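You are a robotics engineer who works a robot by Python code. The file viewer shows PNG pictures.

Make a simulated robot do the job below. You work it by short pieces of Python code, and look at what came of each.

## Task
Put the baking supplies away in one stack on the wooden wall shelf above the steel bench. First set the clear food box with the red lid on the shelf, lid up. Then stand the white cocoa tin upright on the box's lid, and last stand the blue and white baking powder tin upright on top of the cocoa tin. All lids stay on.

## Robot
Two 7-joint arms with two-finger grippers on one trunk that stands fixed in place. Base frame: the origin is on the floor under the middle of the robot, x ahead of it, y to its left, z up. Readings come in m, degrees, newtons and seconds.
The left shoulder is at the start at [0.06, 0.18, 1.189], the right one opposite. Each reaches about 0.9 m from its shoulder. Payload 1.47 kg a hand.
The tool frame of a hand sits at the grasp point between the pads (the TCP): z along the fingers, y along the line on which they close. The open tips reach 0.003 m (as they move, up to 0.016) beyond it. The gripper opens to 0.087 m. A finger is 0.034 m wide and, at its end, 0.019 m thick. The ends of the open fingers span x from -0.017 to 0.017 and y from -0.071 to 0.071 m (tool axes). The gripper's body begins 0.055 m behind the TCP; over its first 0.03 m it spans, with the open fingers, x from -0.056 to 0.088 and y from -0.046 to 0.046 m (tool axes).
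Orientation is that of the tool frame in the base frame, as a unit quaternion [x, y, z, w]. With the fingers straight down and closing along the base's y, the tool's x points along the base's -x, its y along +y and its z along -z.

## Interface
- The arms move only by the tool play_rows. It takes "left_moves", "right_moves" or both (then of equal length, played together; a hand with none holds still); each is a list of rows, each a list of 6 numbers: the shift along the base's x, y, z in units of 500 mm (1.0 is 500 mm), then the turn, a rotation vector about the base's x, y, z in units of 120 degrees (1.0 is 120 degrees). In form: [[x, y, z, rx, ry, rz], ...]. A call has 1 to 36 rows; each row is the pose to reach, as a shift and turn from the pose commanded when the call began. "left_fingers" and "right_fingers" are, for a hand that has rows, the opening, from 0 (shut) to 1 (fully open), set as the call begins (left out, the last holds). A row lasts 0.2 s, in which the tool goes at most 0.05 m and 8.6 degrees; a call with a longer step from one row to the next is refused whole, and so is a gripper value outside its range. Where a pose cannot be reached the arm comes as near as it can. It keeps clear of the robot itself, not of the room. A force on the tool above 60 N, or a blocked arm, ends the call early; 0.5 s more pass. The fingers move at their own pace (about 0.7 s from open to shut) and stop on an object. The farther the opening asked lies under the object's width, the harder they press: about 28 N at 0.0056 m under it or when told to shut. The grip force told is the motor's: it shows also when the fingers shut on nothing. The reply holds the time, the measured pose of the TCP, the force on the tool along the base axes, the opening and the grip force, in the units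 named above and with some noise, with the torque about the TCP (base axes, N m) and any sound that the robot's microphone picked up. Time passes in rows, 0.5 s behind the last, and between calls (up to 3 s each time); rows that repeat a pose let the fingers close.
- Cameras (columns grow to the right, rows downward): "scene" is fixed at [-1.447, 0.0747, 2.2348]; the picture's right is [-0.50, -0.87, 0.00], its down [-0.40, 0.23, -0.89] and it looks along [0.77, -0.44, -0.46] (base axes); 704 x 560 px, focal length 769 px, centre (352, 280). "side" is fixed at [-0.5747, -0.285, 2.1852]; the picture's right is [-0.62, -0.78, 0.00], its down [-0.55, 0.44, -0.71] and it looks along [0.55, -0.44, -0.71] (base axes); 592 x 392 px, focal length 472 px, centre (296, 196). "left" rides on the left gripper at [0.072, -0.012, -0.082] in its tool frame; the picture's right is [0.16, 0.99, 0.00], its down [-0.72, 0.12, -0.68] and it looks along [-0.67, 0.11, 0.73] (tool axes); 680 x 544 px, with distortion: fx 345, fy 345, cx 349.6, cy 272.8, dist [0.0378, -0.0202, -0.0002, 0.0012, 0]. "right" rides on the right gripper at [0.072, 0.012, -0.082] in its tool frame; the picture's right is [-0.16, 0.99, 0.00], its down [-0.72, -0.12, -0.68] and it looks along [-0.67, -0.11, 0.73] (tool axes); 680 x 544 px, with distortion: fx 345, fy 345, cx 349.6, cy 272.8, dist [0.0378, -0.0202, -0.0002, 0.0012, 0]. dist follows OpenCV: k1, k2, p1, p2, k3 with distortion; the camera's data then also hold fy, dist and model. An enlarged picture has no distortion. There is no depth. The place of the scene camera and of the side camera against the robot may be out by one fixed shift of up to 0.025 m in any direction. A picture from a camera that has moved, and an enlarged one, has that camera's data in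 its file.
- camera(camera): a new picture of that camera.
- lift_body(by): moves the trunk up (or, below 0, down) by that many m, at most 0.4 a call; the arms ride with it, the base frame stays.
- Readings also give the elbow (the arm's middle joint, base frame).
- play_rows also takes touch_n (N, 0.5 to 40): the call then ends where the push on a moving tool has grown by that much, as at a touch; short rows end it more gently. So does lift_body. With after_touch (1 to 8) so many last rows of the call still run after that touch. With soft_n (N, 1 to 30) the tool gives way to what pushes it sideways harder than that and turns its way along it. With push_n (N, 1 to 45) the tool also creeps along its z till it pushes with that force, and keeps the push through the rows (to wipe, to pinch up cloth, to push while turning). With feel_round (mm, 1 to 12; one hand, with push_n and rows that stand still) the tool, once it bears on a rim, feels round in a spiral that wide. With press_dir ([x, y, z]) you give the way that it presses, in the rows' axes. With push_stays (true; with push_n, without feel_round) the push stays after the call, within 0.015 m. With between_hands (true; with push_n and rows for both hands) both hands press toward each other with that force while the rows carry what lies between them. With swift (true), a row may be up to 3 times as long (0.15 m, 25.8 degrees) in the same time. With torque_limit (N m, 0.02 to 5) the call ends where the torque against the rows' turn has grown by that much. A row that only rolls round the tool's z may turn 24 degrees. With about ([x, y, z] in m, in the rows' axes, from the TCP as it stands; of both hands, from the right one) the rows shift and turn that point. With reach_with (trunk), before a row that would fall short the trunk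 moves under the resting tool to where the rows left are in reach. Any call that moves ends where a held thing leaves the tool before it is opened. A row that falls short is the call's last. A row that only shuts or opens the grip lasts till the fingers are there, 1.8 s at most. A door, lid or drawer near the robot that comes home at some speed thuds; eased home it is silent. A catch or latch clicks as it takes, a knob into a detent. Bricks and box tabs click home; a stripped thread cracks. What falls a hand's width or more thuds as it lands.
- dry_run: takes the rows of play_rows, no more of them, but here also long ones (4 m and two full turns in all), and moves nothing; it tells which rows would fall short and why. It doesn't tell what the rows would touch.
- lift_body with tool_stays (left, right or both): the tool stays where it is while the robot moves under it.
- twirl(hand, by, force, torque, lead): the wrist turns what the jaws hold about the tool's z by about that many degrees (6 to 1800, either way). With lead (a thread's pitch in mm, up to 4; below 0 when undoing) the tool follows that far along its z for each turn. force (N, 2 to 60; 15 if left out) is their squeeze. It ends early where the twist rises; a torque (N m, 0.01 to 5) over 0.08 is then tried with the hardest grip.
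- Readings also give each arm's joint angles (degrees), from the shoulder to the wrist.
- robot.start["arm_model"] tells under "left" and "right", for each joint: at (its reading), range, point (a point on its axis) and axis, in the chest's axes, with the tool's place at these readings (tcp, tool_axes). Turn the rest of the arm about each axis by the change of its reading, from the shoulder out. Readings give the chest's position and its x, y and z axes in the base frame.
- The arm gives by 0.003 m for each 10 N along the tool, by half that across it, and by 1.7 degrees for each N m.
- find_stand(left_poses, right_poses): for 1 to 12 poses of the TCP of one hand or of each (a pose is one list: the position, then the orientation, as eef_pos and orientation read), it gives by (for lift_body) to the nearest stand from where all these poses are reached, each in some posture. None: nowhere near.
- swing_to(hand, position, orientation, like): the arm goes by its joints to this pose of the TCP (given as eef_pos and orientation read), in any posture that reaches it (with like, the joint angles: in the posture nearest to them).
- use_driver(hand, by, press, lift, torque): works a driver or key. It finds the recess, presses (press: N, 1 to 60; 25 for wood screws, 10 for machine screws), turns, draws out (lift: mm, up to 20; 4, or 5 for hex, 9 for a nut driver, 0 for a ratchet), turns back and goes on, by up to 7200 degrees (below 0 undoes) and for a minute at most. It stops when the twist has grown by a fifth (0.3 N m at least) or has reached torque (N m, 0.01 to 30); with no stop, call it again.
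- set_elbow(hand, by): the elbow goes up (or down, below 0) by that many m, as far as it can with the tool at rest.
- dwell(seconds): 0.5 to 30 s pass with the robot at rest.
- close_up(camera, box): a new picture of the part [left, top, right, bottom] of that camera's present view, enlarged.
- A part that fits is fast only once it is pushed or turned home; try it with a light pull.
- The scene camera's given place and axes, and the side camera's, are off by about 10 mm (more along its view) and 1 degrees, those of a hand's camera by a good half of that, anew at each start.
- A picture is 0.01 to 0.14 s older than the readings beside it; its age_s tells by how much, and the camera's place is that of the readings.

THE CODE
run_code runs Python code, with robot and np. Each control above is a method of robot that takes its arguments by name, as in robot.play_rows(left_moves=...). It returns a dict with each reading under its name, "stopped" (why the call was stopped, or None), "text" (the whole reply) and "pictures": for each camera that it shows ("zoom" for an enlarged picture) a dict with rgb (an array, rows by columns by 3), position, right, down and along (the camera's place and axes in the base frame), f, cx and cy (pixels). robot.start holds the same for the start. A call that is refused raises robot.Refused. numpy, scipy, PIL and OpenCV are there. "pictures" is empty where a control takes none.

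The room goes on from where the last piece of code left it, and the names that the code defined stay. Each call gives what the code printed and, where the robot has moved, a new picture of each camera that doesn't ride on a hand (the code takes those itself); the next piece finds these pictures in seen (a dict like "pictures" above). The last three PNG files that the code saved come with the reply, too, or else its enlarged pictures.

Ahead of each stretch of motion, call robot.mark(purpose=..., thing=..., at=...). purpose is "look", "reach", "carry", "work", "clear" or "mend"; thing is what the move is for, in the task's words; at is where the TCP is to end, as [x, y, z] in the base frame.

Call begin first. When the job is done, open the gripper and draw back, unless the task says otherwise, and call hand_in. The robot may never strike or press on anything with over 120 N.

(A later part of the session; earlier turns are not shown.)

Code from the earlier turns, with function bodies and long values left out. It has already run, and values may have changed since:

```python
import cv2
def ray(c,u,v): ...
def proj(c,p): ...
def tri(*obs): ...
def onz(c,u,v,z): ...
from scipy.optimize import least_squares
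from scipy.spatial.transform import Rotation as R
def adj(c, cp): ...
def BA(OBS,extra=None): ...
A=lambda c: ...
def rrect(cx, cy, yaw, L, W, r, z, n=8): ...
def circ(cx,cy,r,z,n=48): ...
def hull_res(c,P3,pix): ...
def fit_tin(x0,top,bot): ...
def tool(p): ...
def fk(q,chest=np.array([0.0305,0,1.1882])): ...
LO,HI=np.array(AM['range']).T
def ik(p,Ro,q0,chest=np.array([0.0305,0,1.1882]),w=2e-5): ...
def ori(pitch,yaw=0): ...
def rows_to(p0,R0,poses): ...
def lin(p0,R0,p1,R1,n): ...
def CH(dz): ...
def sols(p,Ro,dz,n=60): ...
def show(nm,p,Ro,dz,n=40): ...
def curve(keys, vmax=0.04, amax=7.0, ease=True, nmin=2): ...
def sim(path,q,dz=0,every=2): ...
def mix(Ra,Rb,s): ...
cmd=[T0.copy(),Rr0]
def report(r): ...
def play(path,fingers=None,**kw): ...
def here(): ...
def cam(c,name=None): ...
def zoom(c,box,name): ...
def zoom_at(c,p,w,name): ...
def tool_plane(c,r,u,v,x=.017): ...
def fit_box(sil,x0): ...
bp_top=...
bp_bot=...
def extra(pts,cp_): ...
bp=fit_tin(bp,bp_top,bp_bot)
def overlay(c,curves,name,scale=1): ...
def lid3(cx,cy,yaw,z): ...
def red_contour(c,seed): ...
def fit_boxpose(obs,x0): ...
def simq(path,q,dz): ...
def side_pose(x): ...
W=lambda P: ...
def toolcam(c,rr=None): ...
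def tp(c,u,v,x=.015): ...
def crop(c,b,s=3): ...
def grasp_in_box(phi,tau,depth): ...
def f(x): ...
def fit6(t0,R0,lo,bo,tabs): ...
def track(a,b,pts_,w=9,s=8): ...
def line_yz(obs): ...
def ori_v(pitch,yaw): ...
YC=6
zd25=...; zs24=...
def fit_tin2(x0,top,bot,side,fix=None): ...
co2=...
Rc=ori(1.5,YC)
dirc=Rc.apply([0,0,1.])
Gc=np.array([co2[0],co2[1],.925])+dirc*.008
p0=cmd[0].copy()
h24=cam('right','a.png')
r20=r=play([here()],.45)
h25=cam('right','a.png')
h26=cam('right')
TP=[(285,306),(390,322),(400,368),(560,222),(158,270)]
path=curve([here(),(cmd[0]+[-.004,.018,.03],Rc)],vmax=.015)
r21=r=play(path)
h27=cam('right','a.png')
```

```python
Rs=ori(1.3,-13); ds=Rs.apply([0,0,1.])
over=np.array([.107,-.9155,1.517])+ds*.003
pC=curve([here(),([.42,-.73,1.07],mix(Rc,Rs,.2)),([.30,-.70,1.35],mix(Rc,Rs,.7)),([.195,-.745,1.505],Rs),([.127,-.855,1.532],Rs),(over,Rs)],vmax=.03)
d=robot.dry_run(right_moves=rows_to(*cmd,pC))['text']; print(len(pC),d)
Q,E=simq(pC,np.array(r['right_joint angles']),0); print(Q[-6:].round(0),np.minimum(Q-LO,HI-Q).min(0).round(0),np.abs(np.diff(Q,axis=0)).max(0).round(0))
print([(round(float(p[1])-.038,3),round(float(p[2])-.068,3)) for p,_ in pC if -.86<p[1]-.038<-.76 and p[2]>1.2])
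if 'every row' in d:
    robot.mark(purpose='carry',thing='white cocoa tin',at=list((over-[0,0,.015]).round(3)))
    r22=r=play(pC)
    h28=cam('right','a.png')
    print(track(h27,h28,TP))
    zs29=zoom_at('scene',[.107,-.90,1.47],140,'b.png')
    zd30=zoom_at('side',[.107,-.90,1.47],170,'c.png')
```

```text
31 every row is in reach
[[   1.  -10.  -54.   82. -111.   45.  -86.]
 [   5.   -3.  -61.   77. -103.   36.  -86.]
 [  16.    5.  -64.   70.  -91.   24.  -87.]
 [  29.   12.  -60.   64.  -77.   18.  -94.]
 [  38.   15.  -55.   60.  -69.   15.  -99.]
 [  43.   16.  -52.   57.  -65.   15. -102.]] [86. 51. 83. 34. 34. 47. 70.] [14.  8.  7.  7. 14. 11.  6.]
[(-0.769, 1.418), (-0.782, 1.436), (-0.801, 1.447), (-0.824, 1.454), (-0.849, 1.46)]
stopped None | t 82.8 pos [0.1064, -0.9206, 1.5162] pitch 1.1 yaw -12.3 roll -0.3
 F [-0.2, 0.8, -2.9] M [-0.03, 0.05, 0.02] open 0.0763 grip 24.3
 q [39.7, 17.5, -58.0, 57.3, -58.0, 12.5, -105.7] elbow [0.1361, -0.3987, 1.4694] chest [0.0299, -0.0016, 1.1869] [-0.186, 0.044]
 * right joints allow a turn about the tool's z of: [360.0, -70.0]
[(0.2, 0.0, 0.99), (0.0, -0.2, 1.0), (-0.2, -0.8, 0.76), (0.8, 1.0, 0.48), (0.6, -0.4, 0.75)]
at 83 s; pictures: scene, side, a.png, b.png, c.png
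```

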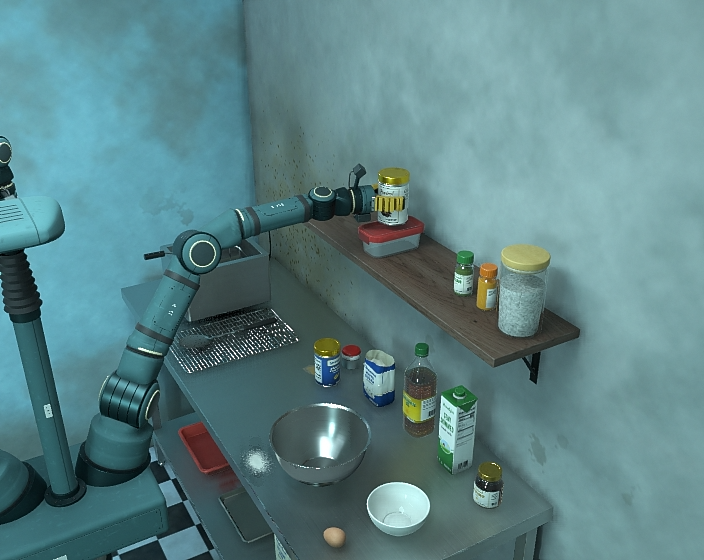

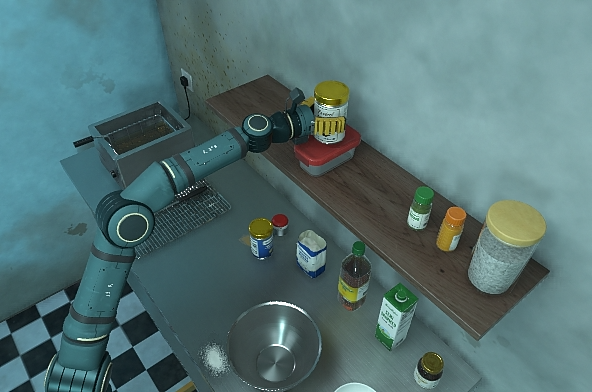

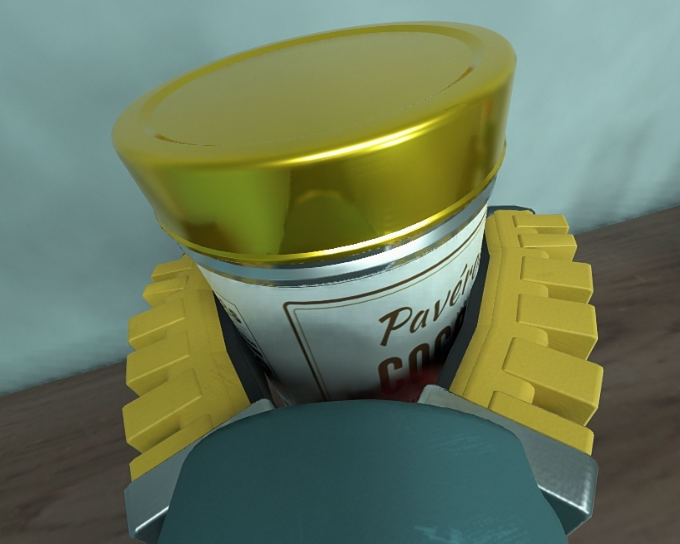

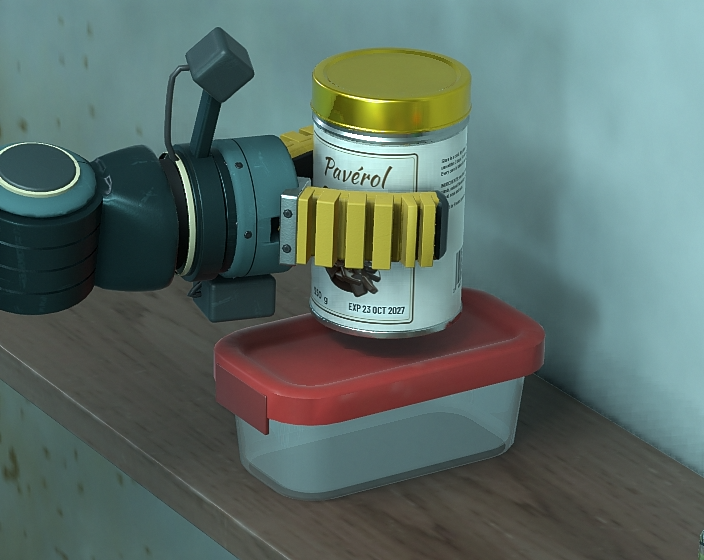

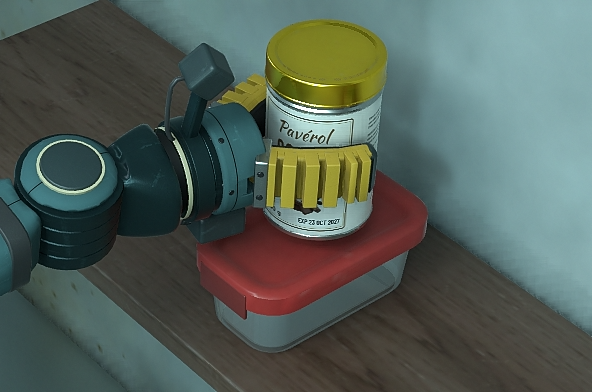

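```python
from scipy.ndimage import map_coordinates
from scipy.spatial import ConvexHull
zs30=zoom_at('scene',[.107,-.915,1.475],125,'b.png')
zd31=zoom_at('side',[.107,-.915,1.48],160,'c.png')
def snap(c,P3,sel,rad=4,step=6):
    q=proj(A(c),P3);h=ConvexHull(q);v=q[h.vertices];v=np.vstack([v,v[:1]])
    s=np.r_[0,np.cumsum(np.linalg.norm(np.diff(v,axis=0),axis=1))];im=cv2.GaussianBlur(c['rgb'].astype(np.float32),(0,0),.7);out=[]
    for t in np.arange(0,s[-1],step):
        i=np.searchsorted(s,t,'right')-1;d=(v[i+1]-v[i])/(s[i+1]-s[i]);p=v[i]+d*(t-s[i]);n=np.array([d[1],-d[0]])
        if n@(p-v.mean(0))<0:n=-n
        if not sel(p,n):continue
        k=np.arange(-rad,rad+.01,.25);pp=p+k[:,None]*n
        pr=np.stack([map_coordinates(im[...,j],[pp[:,1],pp[:,0]],order=3,mode='nearest',prefilter=False) for j in range(3)],1)
        g=np.linalg.norm(np.gradient(pr,axis=0),axis=1);j=g.argmax()
        if g[j]>1.5 and 0<j<len(k)-1: out.append(pp[j])
    return np.array(out)
def tinlid(x): return np.vstack([circ(x[0],x[1],x[3]-.0012,x[2]),circ(x[0],x[1],x[3],x[2]-.0015),circ(x[0],x[1],x[3],x[2]-.018)])
def tinbot(x): return np.vstack([circ(x[0],x[1],x[3]-.001,x[2]),circ(x[0],x[1],x[3],x[2]+.0015),circ(x[0],x[1],x[3],x[2]+.02)])
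def edgefit(model,x0,views,prior=None,nm=''):
    x=np.array(x0,float)
    for rad in (7,3):
        obs=[(c,snap(c,model(x),sel,rad)) for c,sel in views]
        def f(x_):
            o=[hull_res(A(c),model(x_),p) for c,p in obs if len(p)]
            if prior:o.append([(x_[i]-v)/sg for i,(v,sg) in prior.items()])
            return np.concatenate(o)
        s=least_squares(f,x,x_scale=.01,loss='cauchy',f_scale=.7);x=s.x
    print(nm,x.round(4),[len(p) for c,p in obs],'med',np.median(np.abs(s.fun)).round(2));return x
allp=lambda p,n:True; up=lambda p,n:n[1]<.15; dn=lambda p,n:n[1]>-.1
bxs=edgefit(lambda x:lid3(*x),[.108,-.916,.01,1.4345],[(zs24,lambda p,n:p[0]>215 or n[1]<-.3),(zd25,lambda p,n:p[0]>210 or n[1]<-.3)],nm='box lid')
tl=edgefit(tinlid,[.107,-.918,1.576,.0405],[(zs30,up),(zd31,up)],nm='tin top')
tb=edgefit(tinbot,[.107,-.918,1.448,.0395],[(zs30,dn),(zd31,dn)],nm='tin bottom')
overlay(zs30,[circ(tl[0],tl[1],tl[3],tl[2]),circ(tb[0],tb[1],tb[3],tb[2]),circ(tb[0],tb[1],tb[3],bxs[3]),lid3(*bxs)[:32]],'a.png')
```

```text
box lid [ 0.107  -0.9157  0.0006  1.4358] [148, 127] med 0.73
tin top [ 0.1093 -0.9205  1.5769  0.0406] [34, 23] med 0.54
tin bottom [ 0.1104 -0.9208  1.4491  0.0391] [44, 16] med 0.36
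at 83 s; pictures: b.png, c.png, a.png
```

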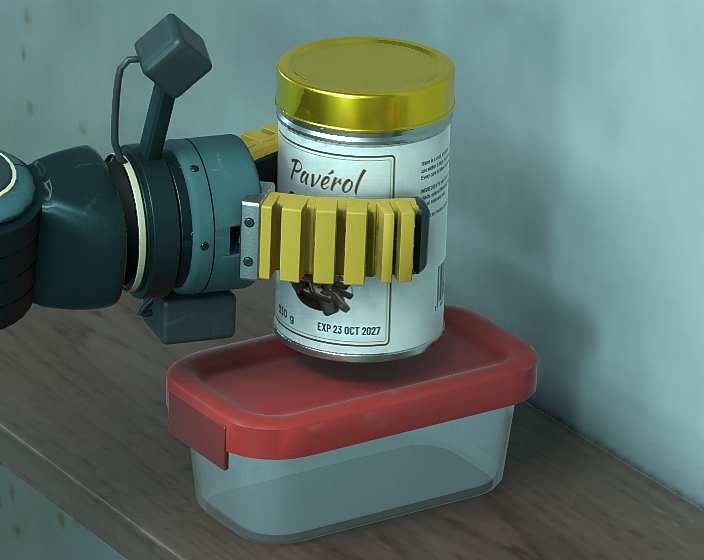

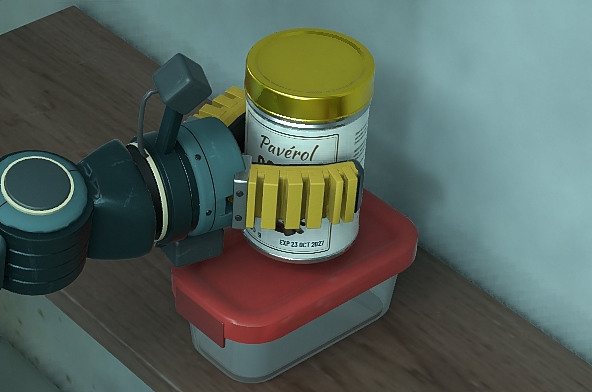

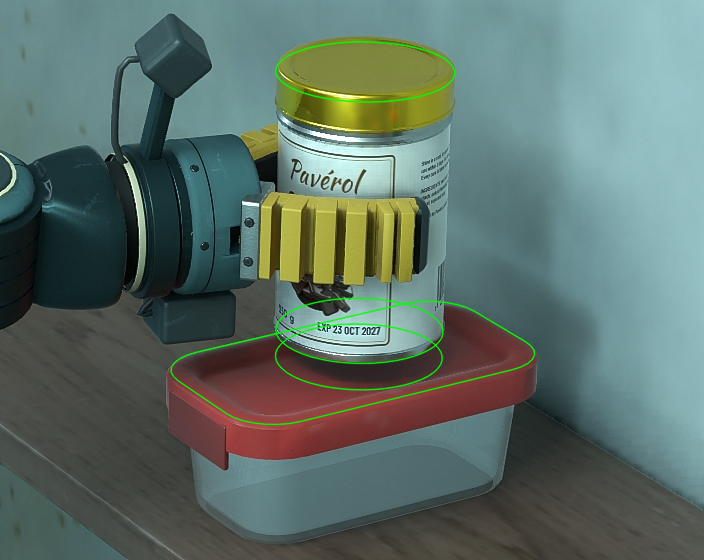

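```python
def lid4(x):
    cx,cy,yaw,z,L,W_,r_,e,h=x
    return np.vstack([rrect(cx,cy,yaw,L-2*e*(1-np.sin(a)),W_-2*e*(1-np.sin(a)),r_-e*(1-np.sin(a)),z-e*.7*(1-np.cos(a))) for a in(0,.5,1.,1.57)]+[rrect(cx,cy,yaw,L,W_,r_,z-h)])
bxs=edgefit(lid4,[.107,-.916,0,1.435,.169,.097,.0266,.005,.018],[(zs24,lambda p,n:p[0]>215 or n[1]<-.3),(zd25,lambda p,n:p[0]>210 or n[1]<-.3)],prior={7:(.005,.001)},nm='box lid')
for z0 in (1.578,1.580): tl=edgefit(tinlid,[.109,-.920,z0,.0405],[(zs30,up),(zd31,up),(zs29,up),(zd30,up)],nm='tin top')
tb=edgefit(tinbot,[.109,-.920,1.449,.0395],[(zs30,dn),(zd31,dn),(zs29,dn),(zd30,dn)],nm='tin bottom')
# tin in the hand, from the hand camera
def f(x): return hull_res(A(h28),tinlid([x[0],x[1],x[2],.0406]),[(111,138),(135,98),(220,57),(320,30),(420,21),(490,30),(517,55),(512,110),(135,185)])
s=least_squares(f,[.107,-.918,1.577],x_scale=.01); print('hand cam',s.x.round(4),s.fun.round(1))
overlay(zs24,[lid4(bxs)[:32],lid4(bxs)[-32:]],'a.png')
overlay(zs30,[circ(tl[0],tl[1],tl[3],tl[2]),circ(tb[0],tb[1],tb[3],tb[2])],'b.png')
```

```text
box lid [ 0.1078 -0.9161 -0.0018  1.4361  0.17    0.0979  0.0299  0.0051  0.0178] [155, 127] med 0.23
tin top [ 0.1116 -0.9221  1.579   0.0406] [44, 35, 38, 33] med 0.19
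tin top [ 0.1117 -0.9222  1.579   0.0406] [45, 35, 38, 33] med 0.25
tin bottom [ 0.1111 -0.9213  1.4517  0.0394] [33, 29, 35, 28] med 0.43
hand cam [ 0.1072 -0.9154  1.578 ] [-0.8  1.6  1.8  2.  -1.  -2.6 -0.7  2.  -0.2]
at 83 s; pictures: a.png, b.png
```

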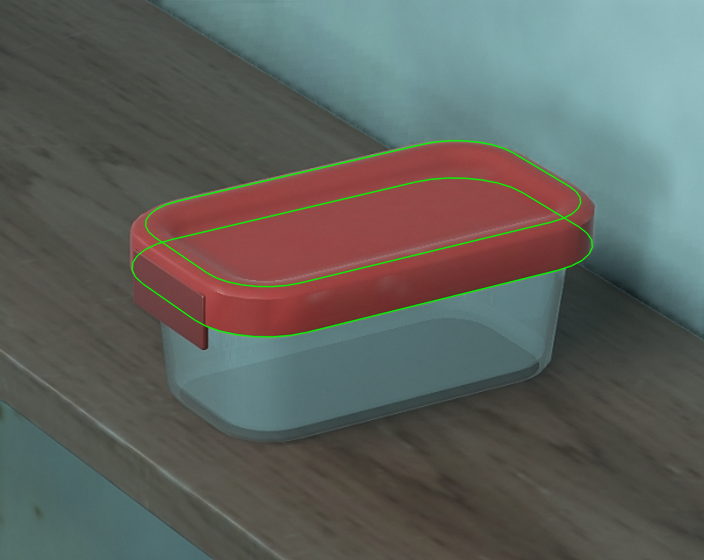

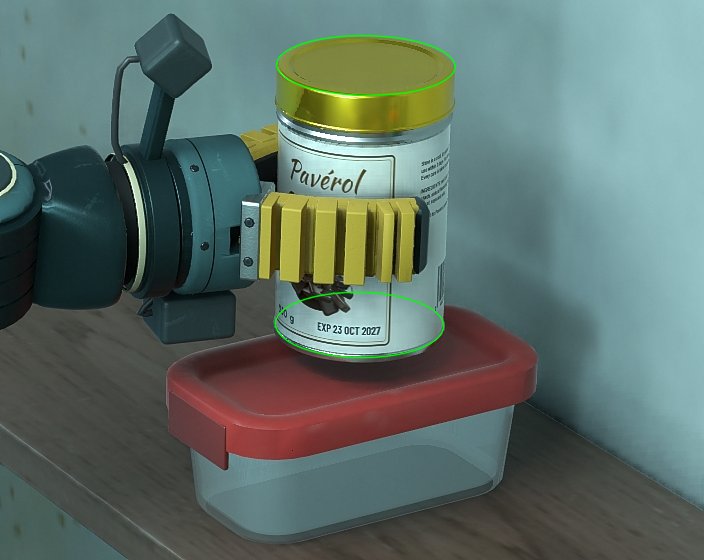

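```python
p0=cmd[0].copy(); dxy=np.array([-.003,.007,0])
path=[(p0+dxy*.6+[0,0,-.004],Rs),(p0+dxy+[0,0,-.008],Rs)]+[(p0+dxy+[0,0,-.008-.002*i],Rs) for i in range(1,9)]
robot.mark(purpose='carry',thing='white cocoa tin',at=list((p0+dxy+[0,0,-.016]).round(3)))
r23=r=play(path,touch_n=3)
h29=cam('right','a.png'); print(track(h28,h29,TP))
zs31=zoom_at('scene',[.107,-.915,1.475],125,'b.png')
zd32=zoom_at('side',[.107,-.915,1.48],160,'c.png')
```

```text
stopped stopped in row 8 (right hand): the force on the tool changed by as much as was asked; the commanded pose now lies on the row's line, as far along as the tool got | t 84.9 pos [0.1031, -0.9134, 1.5026] pitch 1.1 yaw -12.3 roll -0.4
 F [1.0, 0.3, -2.7] M [-0.05, -0.04, -0.01] open 0.0763 grip 23.8
 q [31.0, 18.9, -70.5, 62.8, -64.7, 8.6, -94.6] elbow [0.151, -0.3883, 1.4715] chest [0.03, -0.0016, 1.1868] [-0.186, 0.044]
 * right joints allow a turn about the tool's z of: [360.0, -90.0]
 * stopped in row 8 (right hand): the force on the tool changed by as much as was asked; the commanded pose now lies on the row's line, as far along as the tool got
[(0.0, 0.0, 1.0), (0.0, 0.0, 1.0), (0.0, 0.0, 1.0), (-1.2, -0.4, 0.8), (0.0, 0.0, 1.0)]
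at 85 s; pictures: scene, side, a.png, b.png, c.png
```

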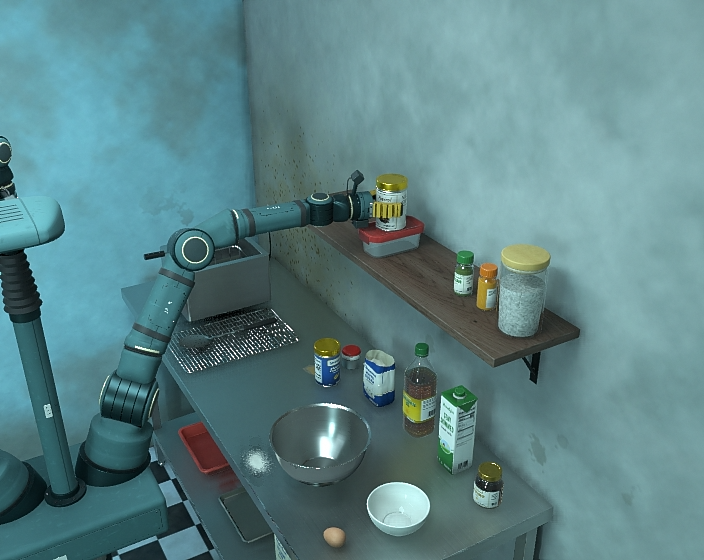

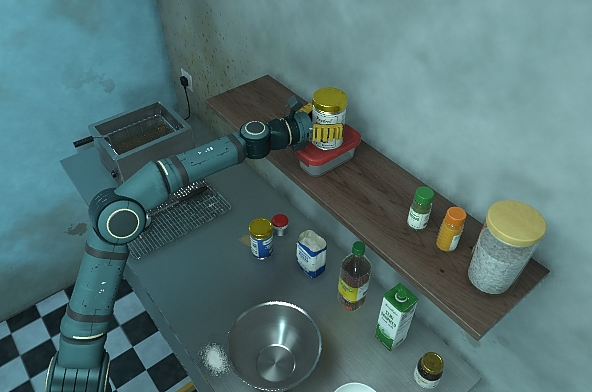

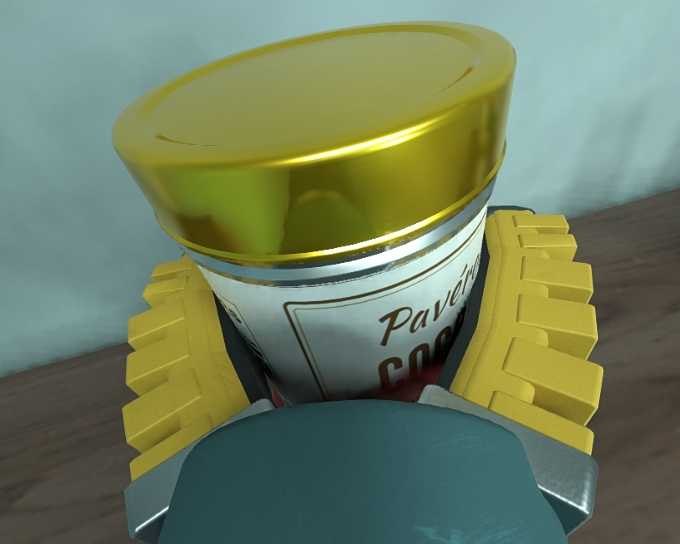

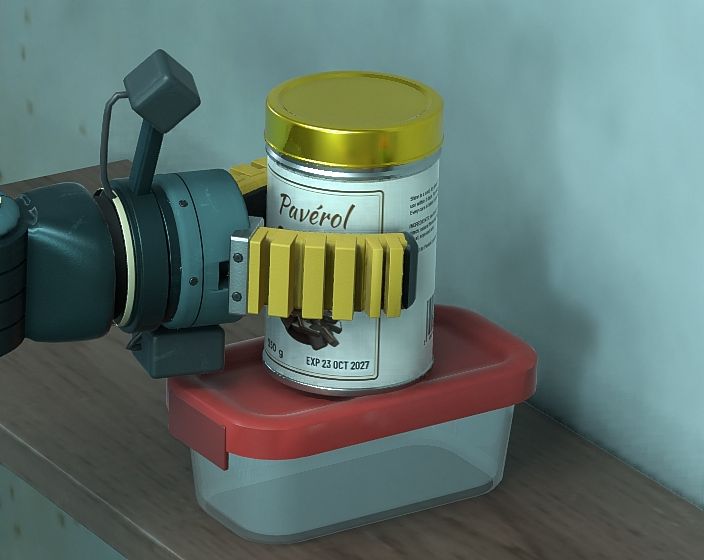

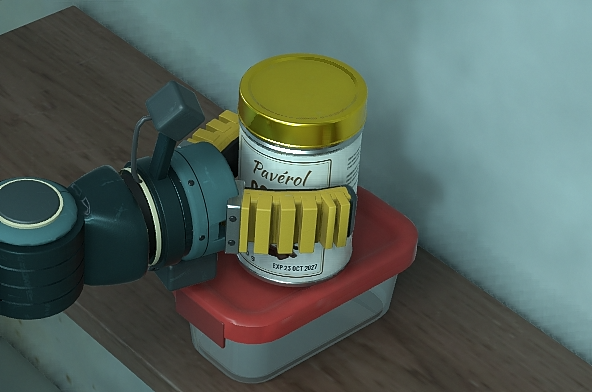

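```python
zs31=zoom_at('scene',[.107,-.915,1.475],125,'b.png')
zd32=zoom_at('side',[.107,-.915,1.48],160,'c.png')
tl=edgefit(tinlid,[.108,-.915,1.5655,.0405],[(zs31,up),(zd32,up)],nm='tin top')
z=zoom_at('scene',[.107,-.915,1.44],60,'a.png')
```

```text
tin top [ 0.1089 -0.9147  1.5645  0.0405] [43, 35] med 0.23
at 85 s; pictures: b.png, c.png, a.png
```

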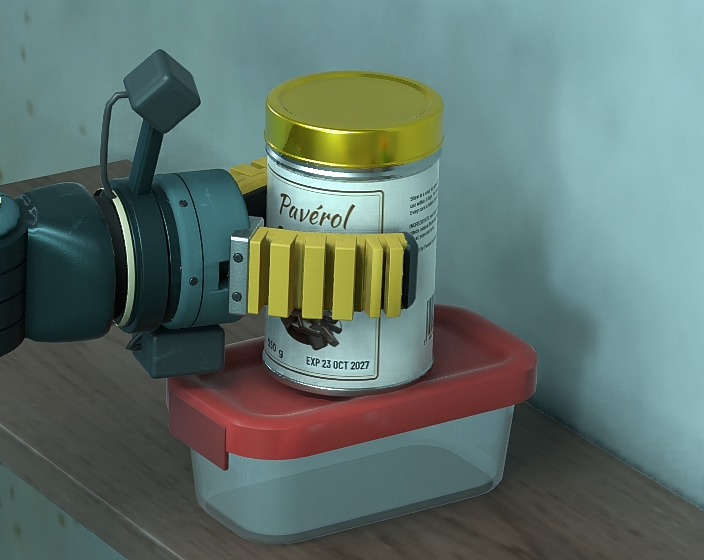

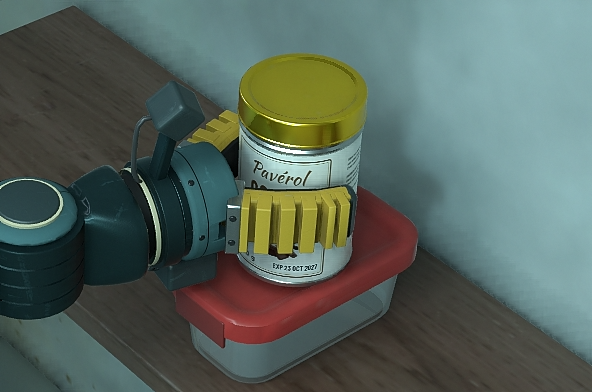

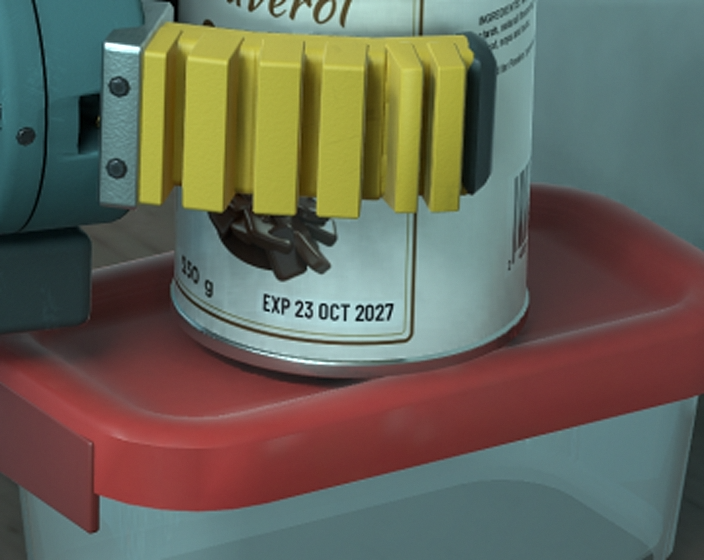

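```python
g=(cmd[0]+[-.0008,0,-.002],cmd[1])
r24=r=play([g,g])
zs32=zoom_at('scene',[.107,-.915,1.475],125,'b.png')
zd33=zoom_at('side',[.107,-.915,1.48],160,'c.png')
tl=edgefit(tinlid,[.108,-.915,1.5635,.0405],[(zs32,up),(zd33,up)],nm='tin top')
z=zoom_at('scene',[.107,-.915,1.44],60,'a.png')
```

```text
stopped None | t 85.3 pos [0.104, -0.9117, 1.5016] pitch 1.0 yaw -12.3 roll -0.6
 F [1.2, -0.6, 1.3] M [-0.05, -0.1, -0.01] open 0.0763 grip 24.4
 q [30.6, 19.3, -71.6, 63.0, -64.9, 8.1, -93.6] elbow [0.1554, -0.3868, 1.4737] chest [0.0301, -0.0013, 1.1869] [-0.186, 0.044]
 * right joints allow a turn about the tool's z of: [360.0, -90.0]
tin top [ 0.1082 -0.9142  1.5645  0.0405] [45, 35] med 0.19
at 85 s; pictures: scene, side, b.png, c.png, a.png
```

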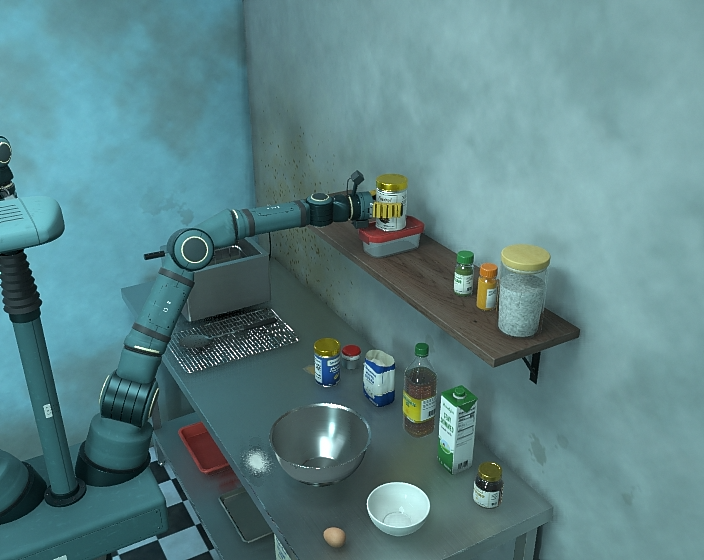

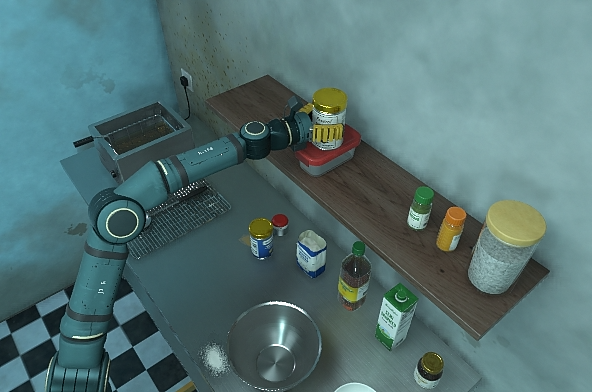

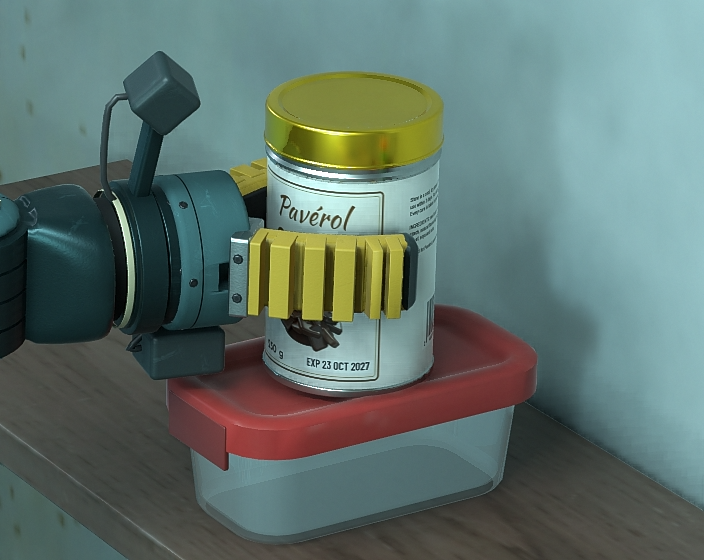

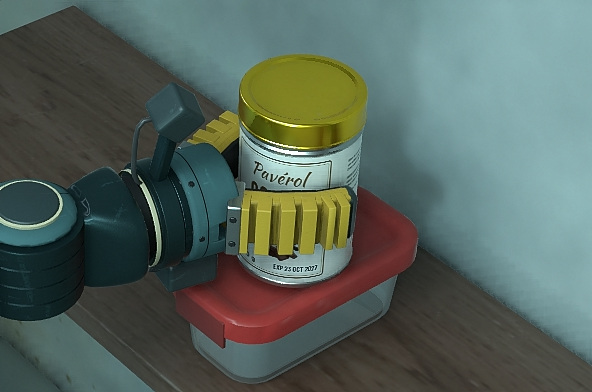

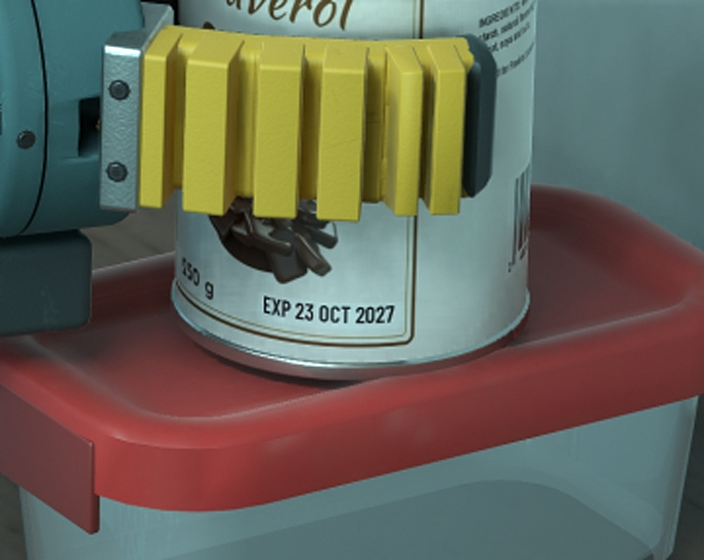

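```python
robot.mark(purpose='clear',thing='white cocoa tin',at=[.135,-.78,1.505])
r25=r=play([here()],1.0)
h30=cam('right','a.png')
zs33=zoom_at('scene',[.107,-.915,1.475],125,'b.png')
zd34=zoom_at('side',[.107,-.915,1.48],160,'c.png')
tl=edgefit(tinlid,[.108,-.915,1.5635,.0405],[(zs33,up),(zd34,up)],nm='tin top')
```

```text
stopped None | t 86.3 pos [0.1038, -0.9116, 1.5015] pitch 1.0 yaw -12.3 roll -0.7
 F [1.4, 0.4, -0.8] M [-0.01, -0.01, 0.03] open 0.0873 grip 0.1
 q [30.6, 19.2, -71.5, 63.0, -64.8, 8.2, -93.6] elbow [0.1554, -0.3868, 1.4737] chest [0.0299, -0.0014, 1.1868] [-0.186, 0.044]
 * right joints allow a turn about the tool's z of: [360.0, -90.0]
tin top [ 0.1046 -0.9139  1.5642  0.0403] [45, 35] med 0.48
at 86 s; pictures: scene, side, a.png, b.png, c.png
```

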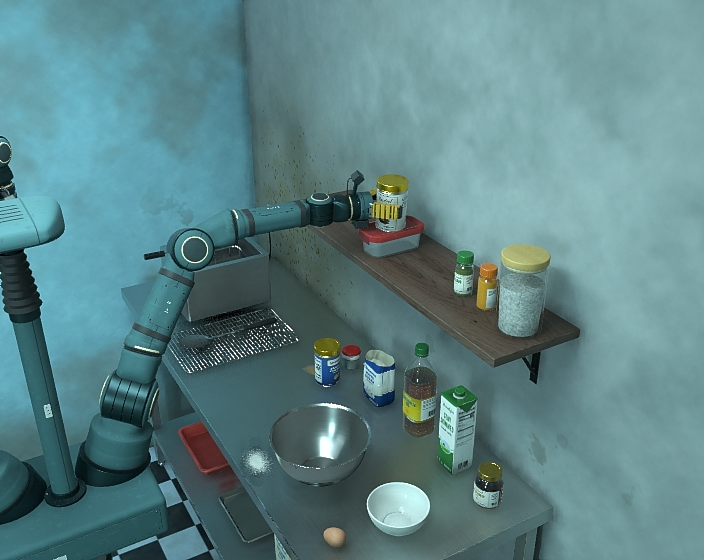

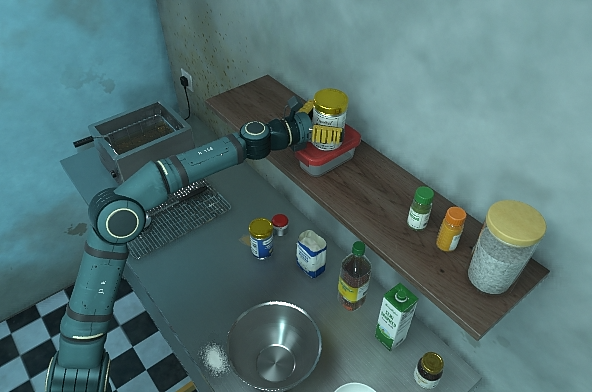

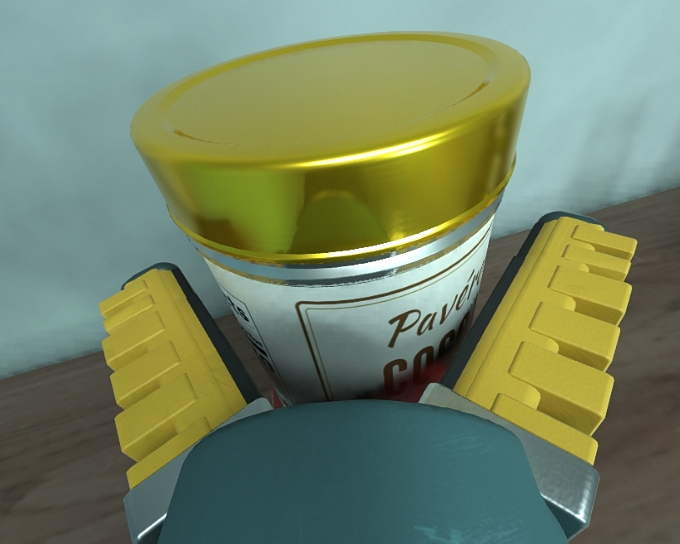

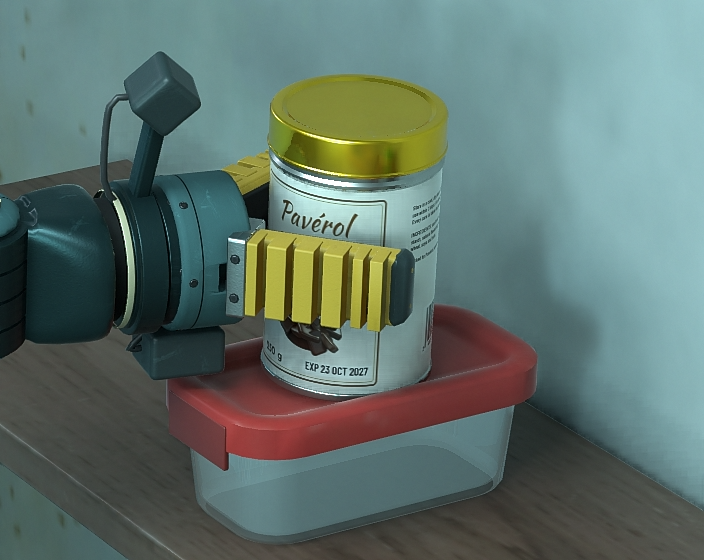

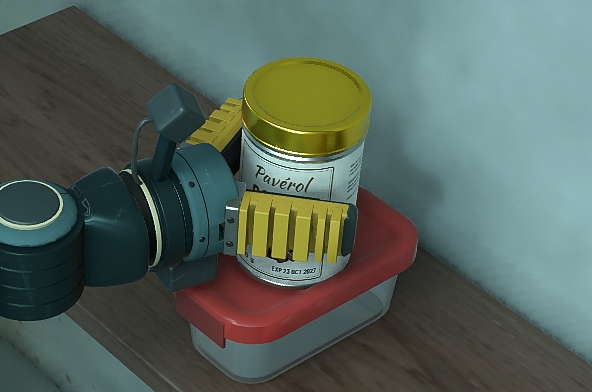

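```python
h31=cam('right'); print(track(h30,h31,[(297,305),(398,325)]))
zs34=zoom_at('scene',[.107,-.915,1.49],100,'b.png')
zd35=zoom_at('side',[.107,-.915,1.49],125,'c.png')
def tin_full(x,H=.1285):
    cx,cy,z,ax,ay=x[:5]
    Pp=np.vstack([circ(0,0,.0385,0),circ(0,0,.0395,.0015),circ(0,0,.0405,H-.019),circ(0,0,.0405,H-.0015),circ(0,0,.0393,H)])
    return R.from_rotvec([ax,ay,0]).apply(Pp)+[cx,cy,z]
def notfinger(v0,v1): return lambda p,n: not(v0<p[1]<v1)
def rep(x):
    top=R.from_rotvec([x[3],x[4],0]).apply([0,0,.1285])+x[:3]; print('  tilt about x,y',np.degrees(x[3:5]).round(2),'top',top.round(4)); return top
x=edgefit(tin_full,[.109,-.914,1.436,0,0],[(zs32,notfinger(160,325)),(zd33,notfinger(125,255))],nm='held');rep(x)
x=edgefit(tin_full,[.109,-.914,1.435,0,-.03],[(zs33,notfinger(165,335)),(zd34,notfinger(125,265))],nm='released');rep(x)
z=zoom('right',[150,180,560,420],'a.png')
```

```text
[(0.0, 0.0, 1.0), (0.0, 0.0, 1.0)]
held [ 0.1083 -0.9139  1.436   0.0065  0.005 ] [88, 61] med 0.46
  tilt about x,y [0.37 0.29] top [ 0.109  -0.9148  1.5644]
released [ 0.1112 -0.9143  1.4341  0.0047 -0.0486] [86, 56] med 0.35
  tilt about x,y [ 0.27 -2.79] top [ 0.105  -0.9149  1.5624]
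at 86 s; pictures: b.png, c.png, a.png
```

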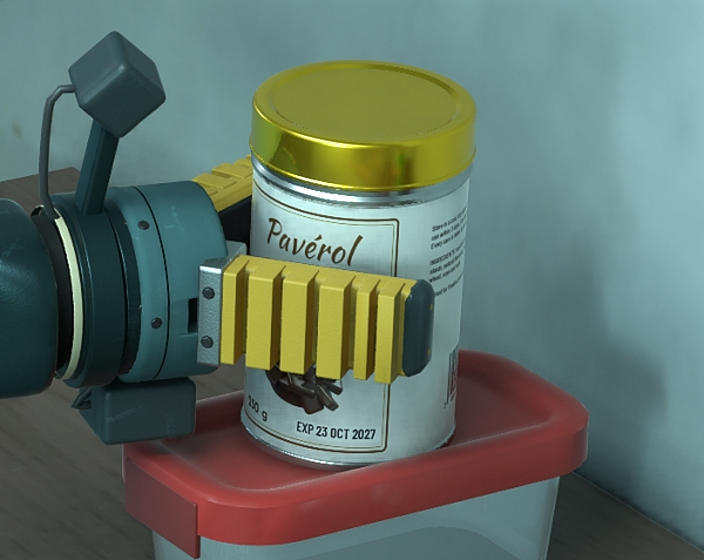

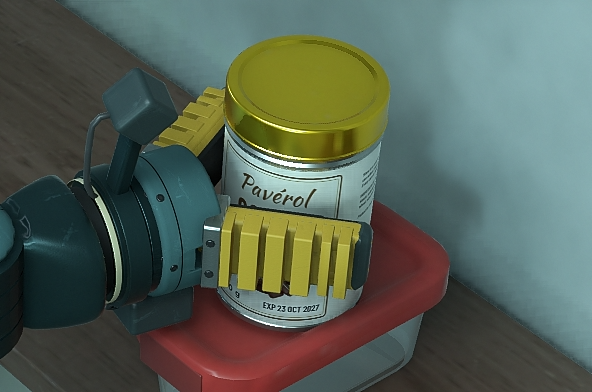

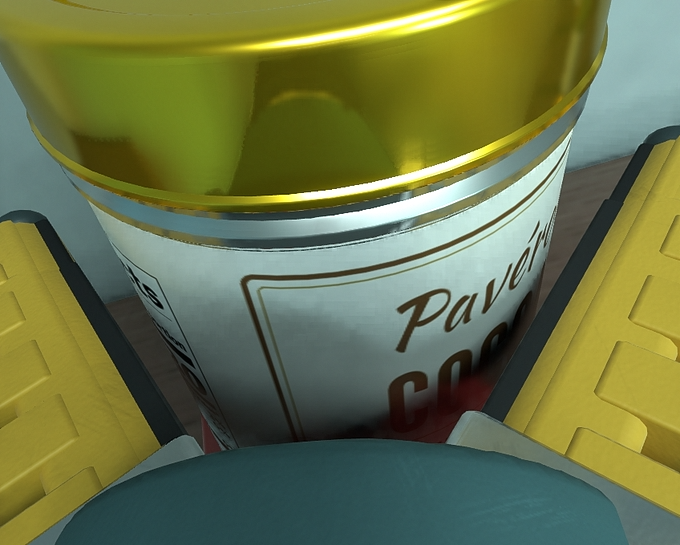

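```python
YB=-5
Rb2=ori(1.5,YB); db=Rb2.apply([0,0,1.])
Gb=np.array([bp[0],bp[1],.925])+db*.008
preb=Gb-db*.085
p0=cmd[0].copy()
pD=curve([here(),(p0-ds*.06+[0,0,.002],Rs),(p0-ds*.135+[0,0,-.003],Rs),([.20,-.715,1.40],Rs),([.30,-.69,1.08],Rb2),(preb,Rb2)],vmax=.04)
d=robot.dry_run(right_moves=rows_to(*cmd,pD+[(Gb,Rb2)]))['text']; print(len(pD),d)
Q,E=simq(pD+[(Gb,Rb2)],np.array(r['right_joint angles']),0); print(Q[:4].round(0),Q[-1].round(0),np.minimum(Q-LO,HI-Q).min(0).round(0),np.abs(np.diff(Q,axis=0)).max(0).round(0))
print(np.array([p for p,_ in pD[:10]]).round(3))
if 'every row' in d:
    robot.mark(purpose='reach',thing='blue and white baking powder tin',at=list(Gb.round(3)))
    r26=r=play(pD)
    h32=cam('right','a.png')
    zs35=zoom_at('scene',[.107,-.915,1.475],125,'b.png')
    zd36=zoom_at('side',[.107,-.915,1.48],160,'c.png')
    xc=edgefit(tin_full,x,[(zs35,allp),(zd36,allp)],nm='cocoa');ctop=rep(xc)
```

```text
22 every row is in reach
[[  23.   20.  -80.   67.  -67.    7.  -90.]
 [  10.   23.  -97.   73.  -66.    4.  -86.]
 [  -2.   29. -113.   82.  -63.   -1.  -83.]
 [  -9.   35. -124.   90.  -61.   -5.  -82.]] [  26.  109. -102.   78.   87.  -12. -153.] [103.   0.  16.  24.  77.  92.  19.] [13.  9. 17. 16. 30.  5. 28.]
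[[ 0.105 -0.901  1.502]
 [ 0.111 -0.875  1.503]
 [ 0.119 -0.837  1.504]
 [ 0.127 -0.799  1.502]
 [ 0.142 -0.765  1.493]
 [ 0.162 -0.742  1.468]
 [ 0.18  -0.727  1.438]
 [ 0.198 -0.716  1.404]
 [ 0.214 -0.71   1.369]
 [ 0.229 -0.705  1.333]]
stopped None | t 91.3 pos [0.3186, -0.745, 0.9265] pitch 1.3 yaw -5.2 roll 0.2
 F [0.0, 0.8, -0.8] M [0.03, 0.01, 0.01] open 0.0873 grip 0.0
 q [12.6, 117.9, -101.1, 94.4, 78.6, -8.8, -137.8] elbow [0.3688, -0.2259, 0.9962] chest [0.0299, -0.0014, 1.1866] [-0.186, 0.044]
 * right joints allow a turn about the tool's z of: [360.0, -40.0]
cocoa [ 0.1112 -0.9148  1.4342  0.0002 -0.049 ] [138, 104] med 0.51
  tilt about x,y [ 0.01 -2.81] top [ 0.1049 -0.9148  1.5625]
at 91 s; pictures: scene, side, a.png, b.png, c.png
```

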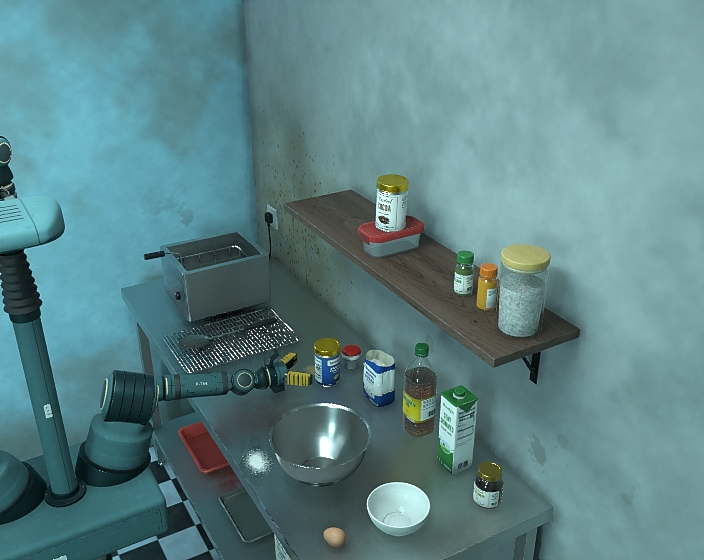

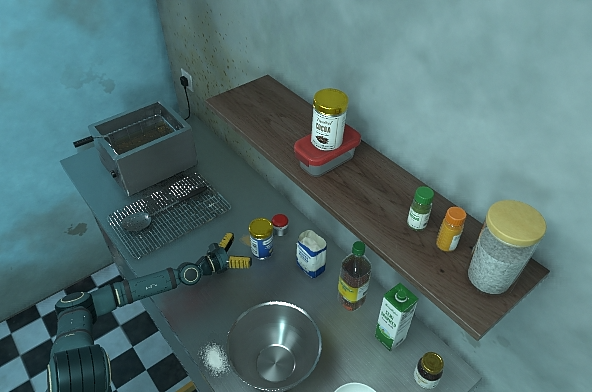

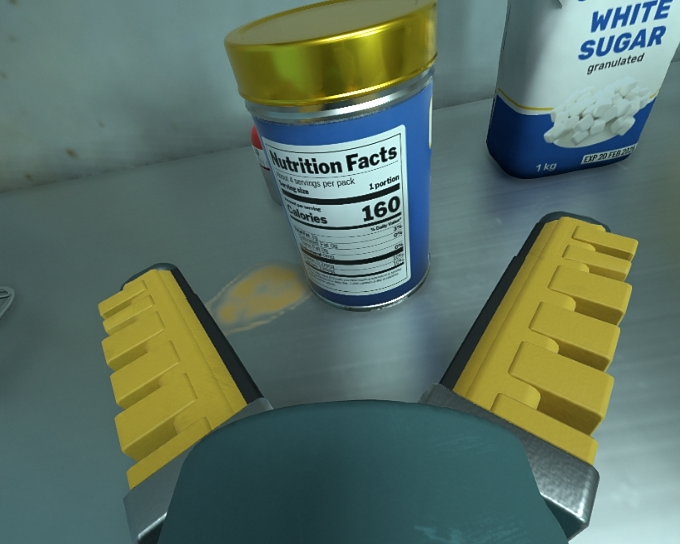

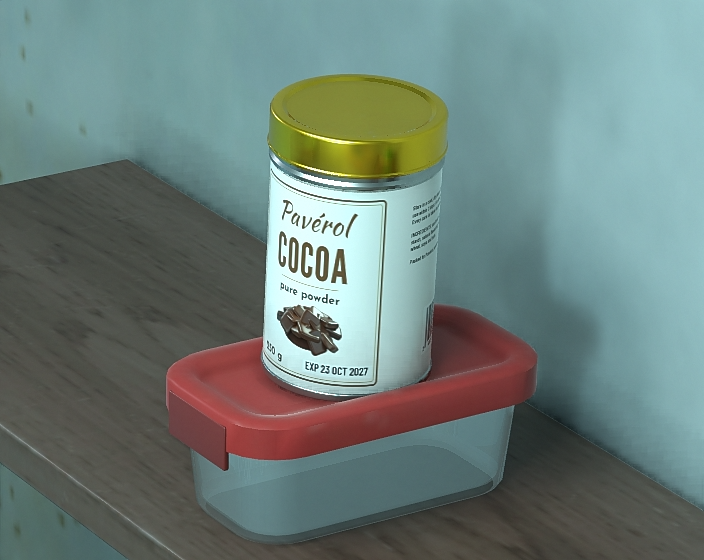

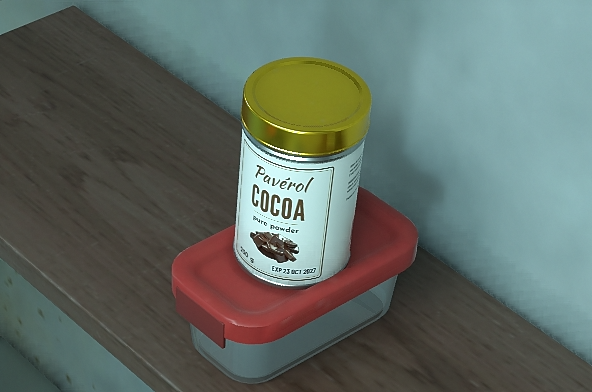

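```python
h32=cam('right')
bp2=fit_tin2(bp,[(c,p,.2) for c,p in bp_top]+[(h32,[(223,43),(260,18),(310,2)],1)],[(c,p,.2) for c,p in bp_bot]+[(h32,[(330,303),(365,310),(402,300),(425,277)],1)],[(h32,[(253,120),(279,197),(303,265),(435,100),(432,180),(430,250)],1)])
overlay(h32,[circ(bp2[0],bp2[1],bp2[2],bp2[3]),circ(bp2[0],bp2[1],bp2[4],bp2[5]),circ(bp2[0],bp2[1],bp2[4],.925)],'a.png')
Gb=np.array([bp2[0],bp2[1],.924])+db*.008
qn=np.array(r['right_joint angles'])
Q,E=simq(lin(*here(),Gb,Rb2,6),qn,-.0015); print(Q.round(0),E.max()); qg=Q[-1]
def carry_bp(yaw,pitch=1.5,via=(.25,-.72,1.30)):
    Rt=R.from_euler('y',-2.8,degrees=True)*ori(pitch,yaw); dt=Rt.apply([0,0,1.])
    end=np.array([.098,-.912,1.5625+.067+.012])
    return curve([(Gb+[0,0,.043],Rb2),([.295,-.76,1.09],Rb2),(via,mix(Rb2,Rt,.6)),(end-dt*.15+[.02,0,-.07],Rt),(end-dt*.085+[0,0,.002],Rt),(end,Rt)],vmax=.03)
for yaw in (8,0,-8,-13,-20):
    pE=carry_bp(yaw); Q,E=simq(pE,qg,.042)
    print(yaw,len(pE),Q[-1].round(0),'min|j6|',np.abs(Q[:,5]).min().round(0),'margin',np.minimum(Q-LO,HI-Q).min(0).round(0),'maxstep',np.abs(np.diff(Q,axis=0)).max().round(0),E.max().round(4),'elbow',fk(Q[-1],CH(.042))[2][3].round(2))
sim(carry_bp(-13),qg,.042,2)
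```

```text
tin [ 0.3105 -0.8223  0.0414  0.9853  0.0393  0.8577] 0.4 1.4
[[  15.  116. -101.   92.   76.  -10. -137.]
 [  17.  116. -102.   90.   77.  -10. -138.]
 [  20.  115. -104.   87.   79.   -9. -140.]
 [  22.  115. -105.   84.   82.   -9. -142.]
 [  24.  113. -106.   82.   85.   -9. -146.]
 [  26.  112. -105.   79.   88.  -10. -151.]] 9.283615192095007e-06
8 31 [ -67.  -12. -147.   46. -164.  -14.  -22.] min|j6| 11.0 margin [62.  7.  0. 24.  0. 76. 27.] maxstep 35.0 0.0137 elbow [ 0.04 -0.4   1.52]
0 31 [  46.   27.  -90.   40. -104.  -29.  -26.] min|j6| 6.0 margin [81.  7.  0. 25. 53. 82. 27.] maxstep 34.0 0.0001 elbow [ 0.15 -0.43  1.49]
-8 31 [  50.   20.  -61.   37.   12.   22. -166.] min|j6| 1.0 margin [79.  7. 12. 27. 83. 87.  6.] maxstep 27.0 0.0 elbow [ 0.13 -0.42  1.5 ]
-13 31 [  48.   25.  -73.   34.   16.   27. -160.] min|j6| 1.0 margin [81.  7. 17. 28. 83. 88. 12.] maxstep 19.0 0.0 elbow [ 0.14 -0.43  1.49]
-20 31 [  54.   31.  -87.   24.   26.   37. -152.] min|j6| 0.0 margin [75.  7. 19. 22. 83. 78. 19.] maxstep 15.0 0.0 elbow [ 0.14 -0.45  1.46]
1 [ 0.309 -0.824  0.975] [  25.  111. -104.   81.   81.  -10. -145.] 0.0 elb [ 0.36 -0.3   1.05] wr [ 0.33 -0.63  0.98]
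3 [ 0.305 -0.797  1.015] [  17.  102.  -95.   92.   60.  -18. -134.] 0.0 elb [ 0.39 -0.29  1.11] wr [ 0.32 -0.61  1.02]
5 [ 0.299 -0.769  1.066] [  11.   94.  -91.  102.   48.  -24. -130.] 0.0 elb [ 0.41 -0.27  1.17] wr [ 0.32 -0.58  1.07]
7 [ 0.29  -0.751  1.121] [   6.   86.  -92.  110.   40.  -27. -129.] 0.0 elb [ 0.42 -0.26  1.23] wr [ 0.31 -0.56  1.13]
9 [ 0.279 -0.736  1.177] [   1.   79.  -95.  115.   33.  -27. -130.] 0.0 elb [ 0.42 -0.24  1.29] wr [ 0.3  -0.55  1.18]
11 [ 0.267 -0.725  1.233] [  -4.   72. -100.  118.   28.  -25. -132.] 0.0 elb [ 0.41 -0.23  1.34] wr [ 0.29 -0.53  1.24]
13 [ 0.253 -0.72   1.29 ] [  -9.   66. -106.  119.   23.  -22. -134.] 0.0 elb [ 0.39 -0.22  1.38] wr [ 0.28 -0.53  1.3 ]
15 [ 0.237 -0.721  1.346] [ -12.   60. -112.  117.   18.  -18. -137.] 0.0 elb [ 0.37 -0.22  1.42] wr [ 0.27 -0.53  1.35]
17 [ 0.219 -0.726  1.402] [ -16.   54. -118.  114.   14.  -14. -140.] 0.0 elb [ 0.34 -0.22  1.46] wr [ 0.26 -0.54  1.41]
19 [ 0.2   -0.735  1.457] [ -19.   48. -123.  109.   10.   -9. -143.] 0.0 elb [ 0.31 -0.22  1.49] wr [ 0.24 -0.55  1.46]
21 [ 0.179 -0.746  1.511] [ -21.   42. -127.  101.    6.   -3. -145.] 0.0 elb [ 0.28 -0.23  1.52] wr [ 0.22 -0.56  1.52]
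23 [ 0.158 -0.761  1.563] [ -23.   36. -130.   92.    4.    3. -148.] 0.0 elb [ 0.25 -0.24  1.54] wr [ 0.2  -0.57  1.57]
25 [ 0.137 -0.785  1.613] [ -21.   28. -128.   80.    1.    9. -151.] 0.0 elb [ 0.21 -0.27  1.55] wr [ 0.18 -0.6   1.62]
27 [ 0.118 -0.827  1.647] [  -6.   21. -114.   64.   -1.   16. -152.] 0.0 elb [ 0.18 -0.32  1.55] wr [ 0.16 -0.64  1.65]
29 [ 0.103 -0.883  1.645] [  29.   21.  -85.   47.    8.   22. -157.] 0.0 elb [ 0.16 -0.39  1.52] wr [ 0.15 -0.7   1.65]
31 [ 0.098 -0.912  1.642] [  48.   25.  -73.   34.   16.   27. -160.] 0.0 elb [ 0.14 -0.43  1.49] wr [ 0.14 -0.72  1.65]
at 91 s; pictures: a.png
```

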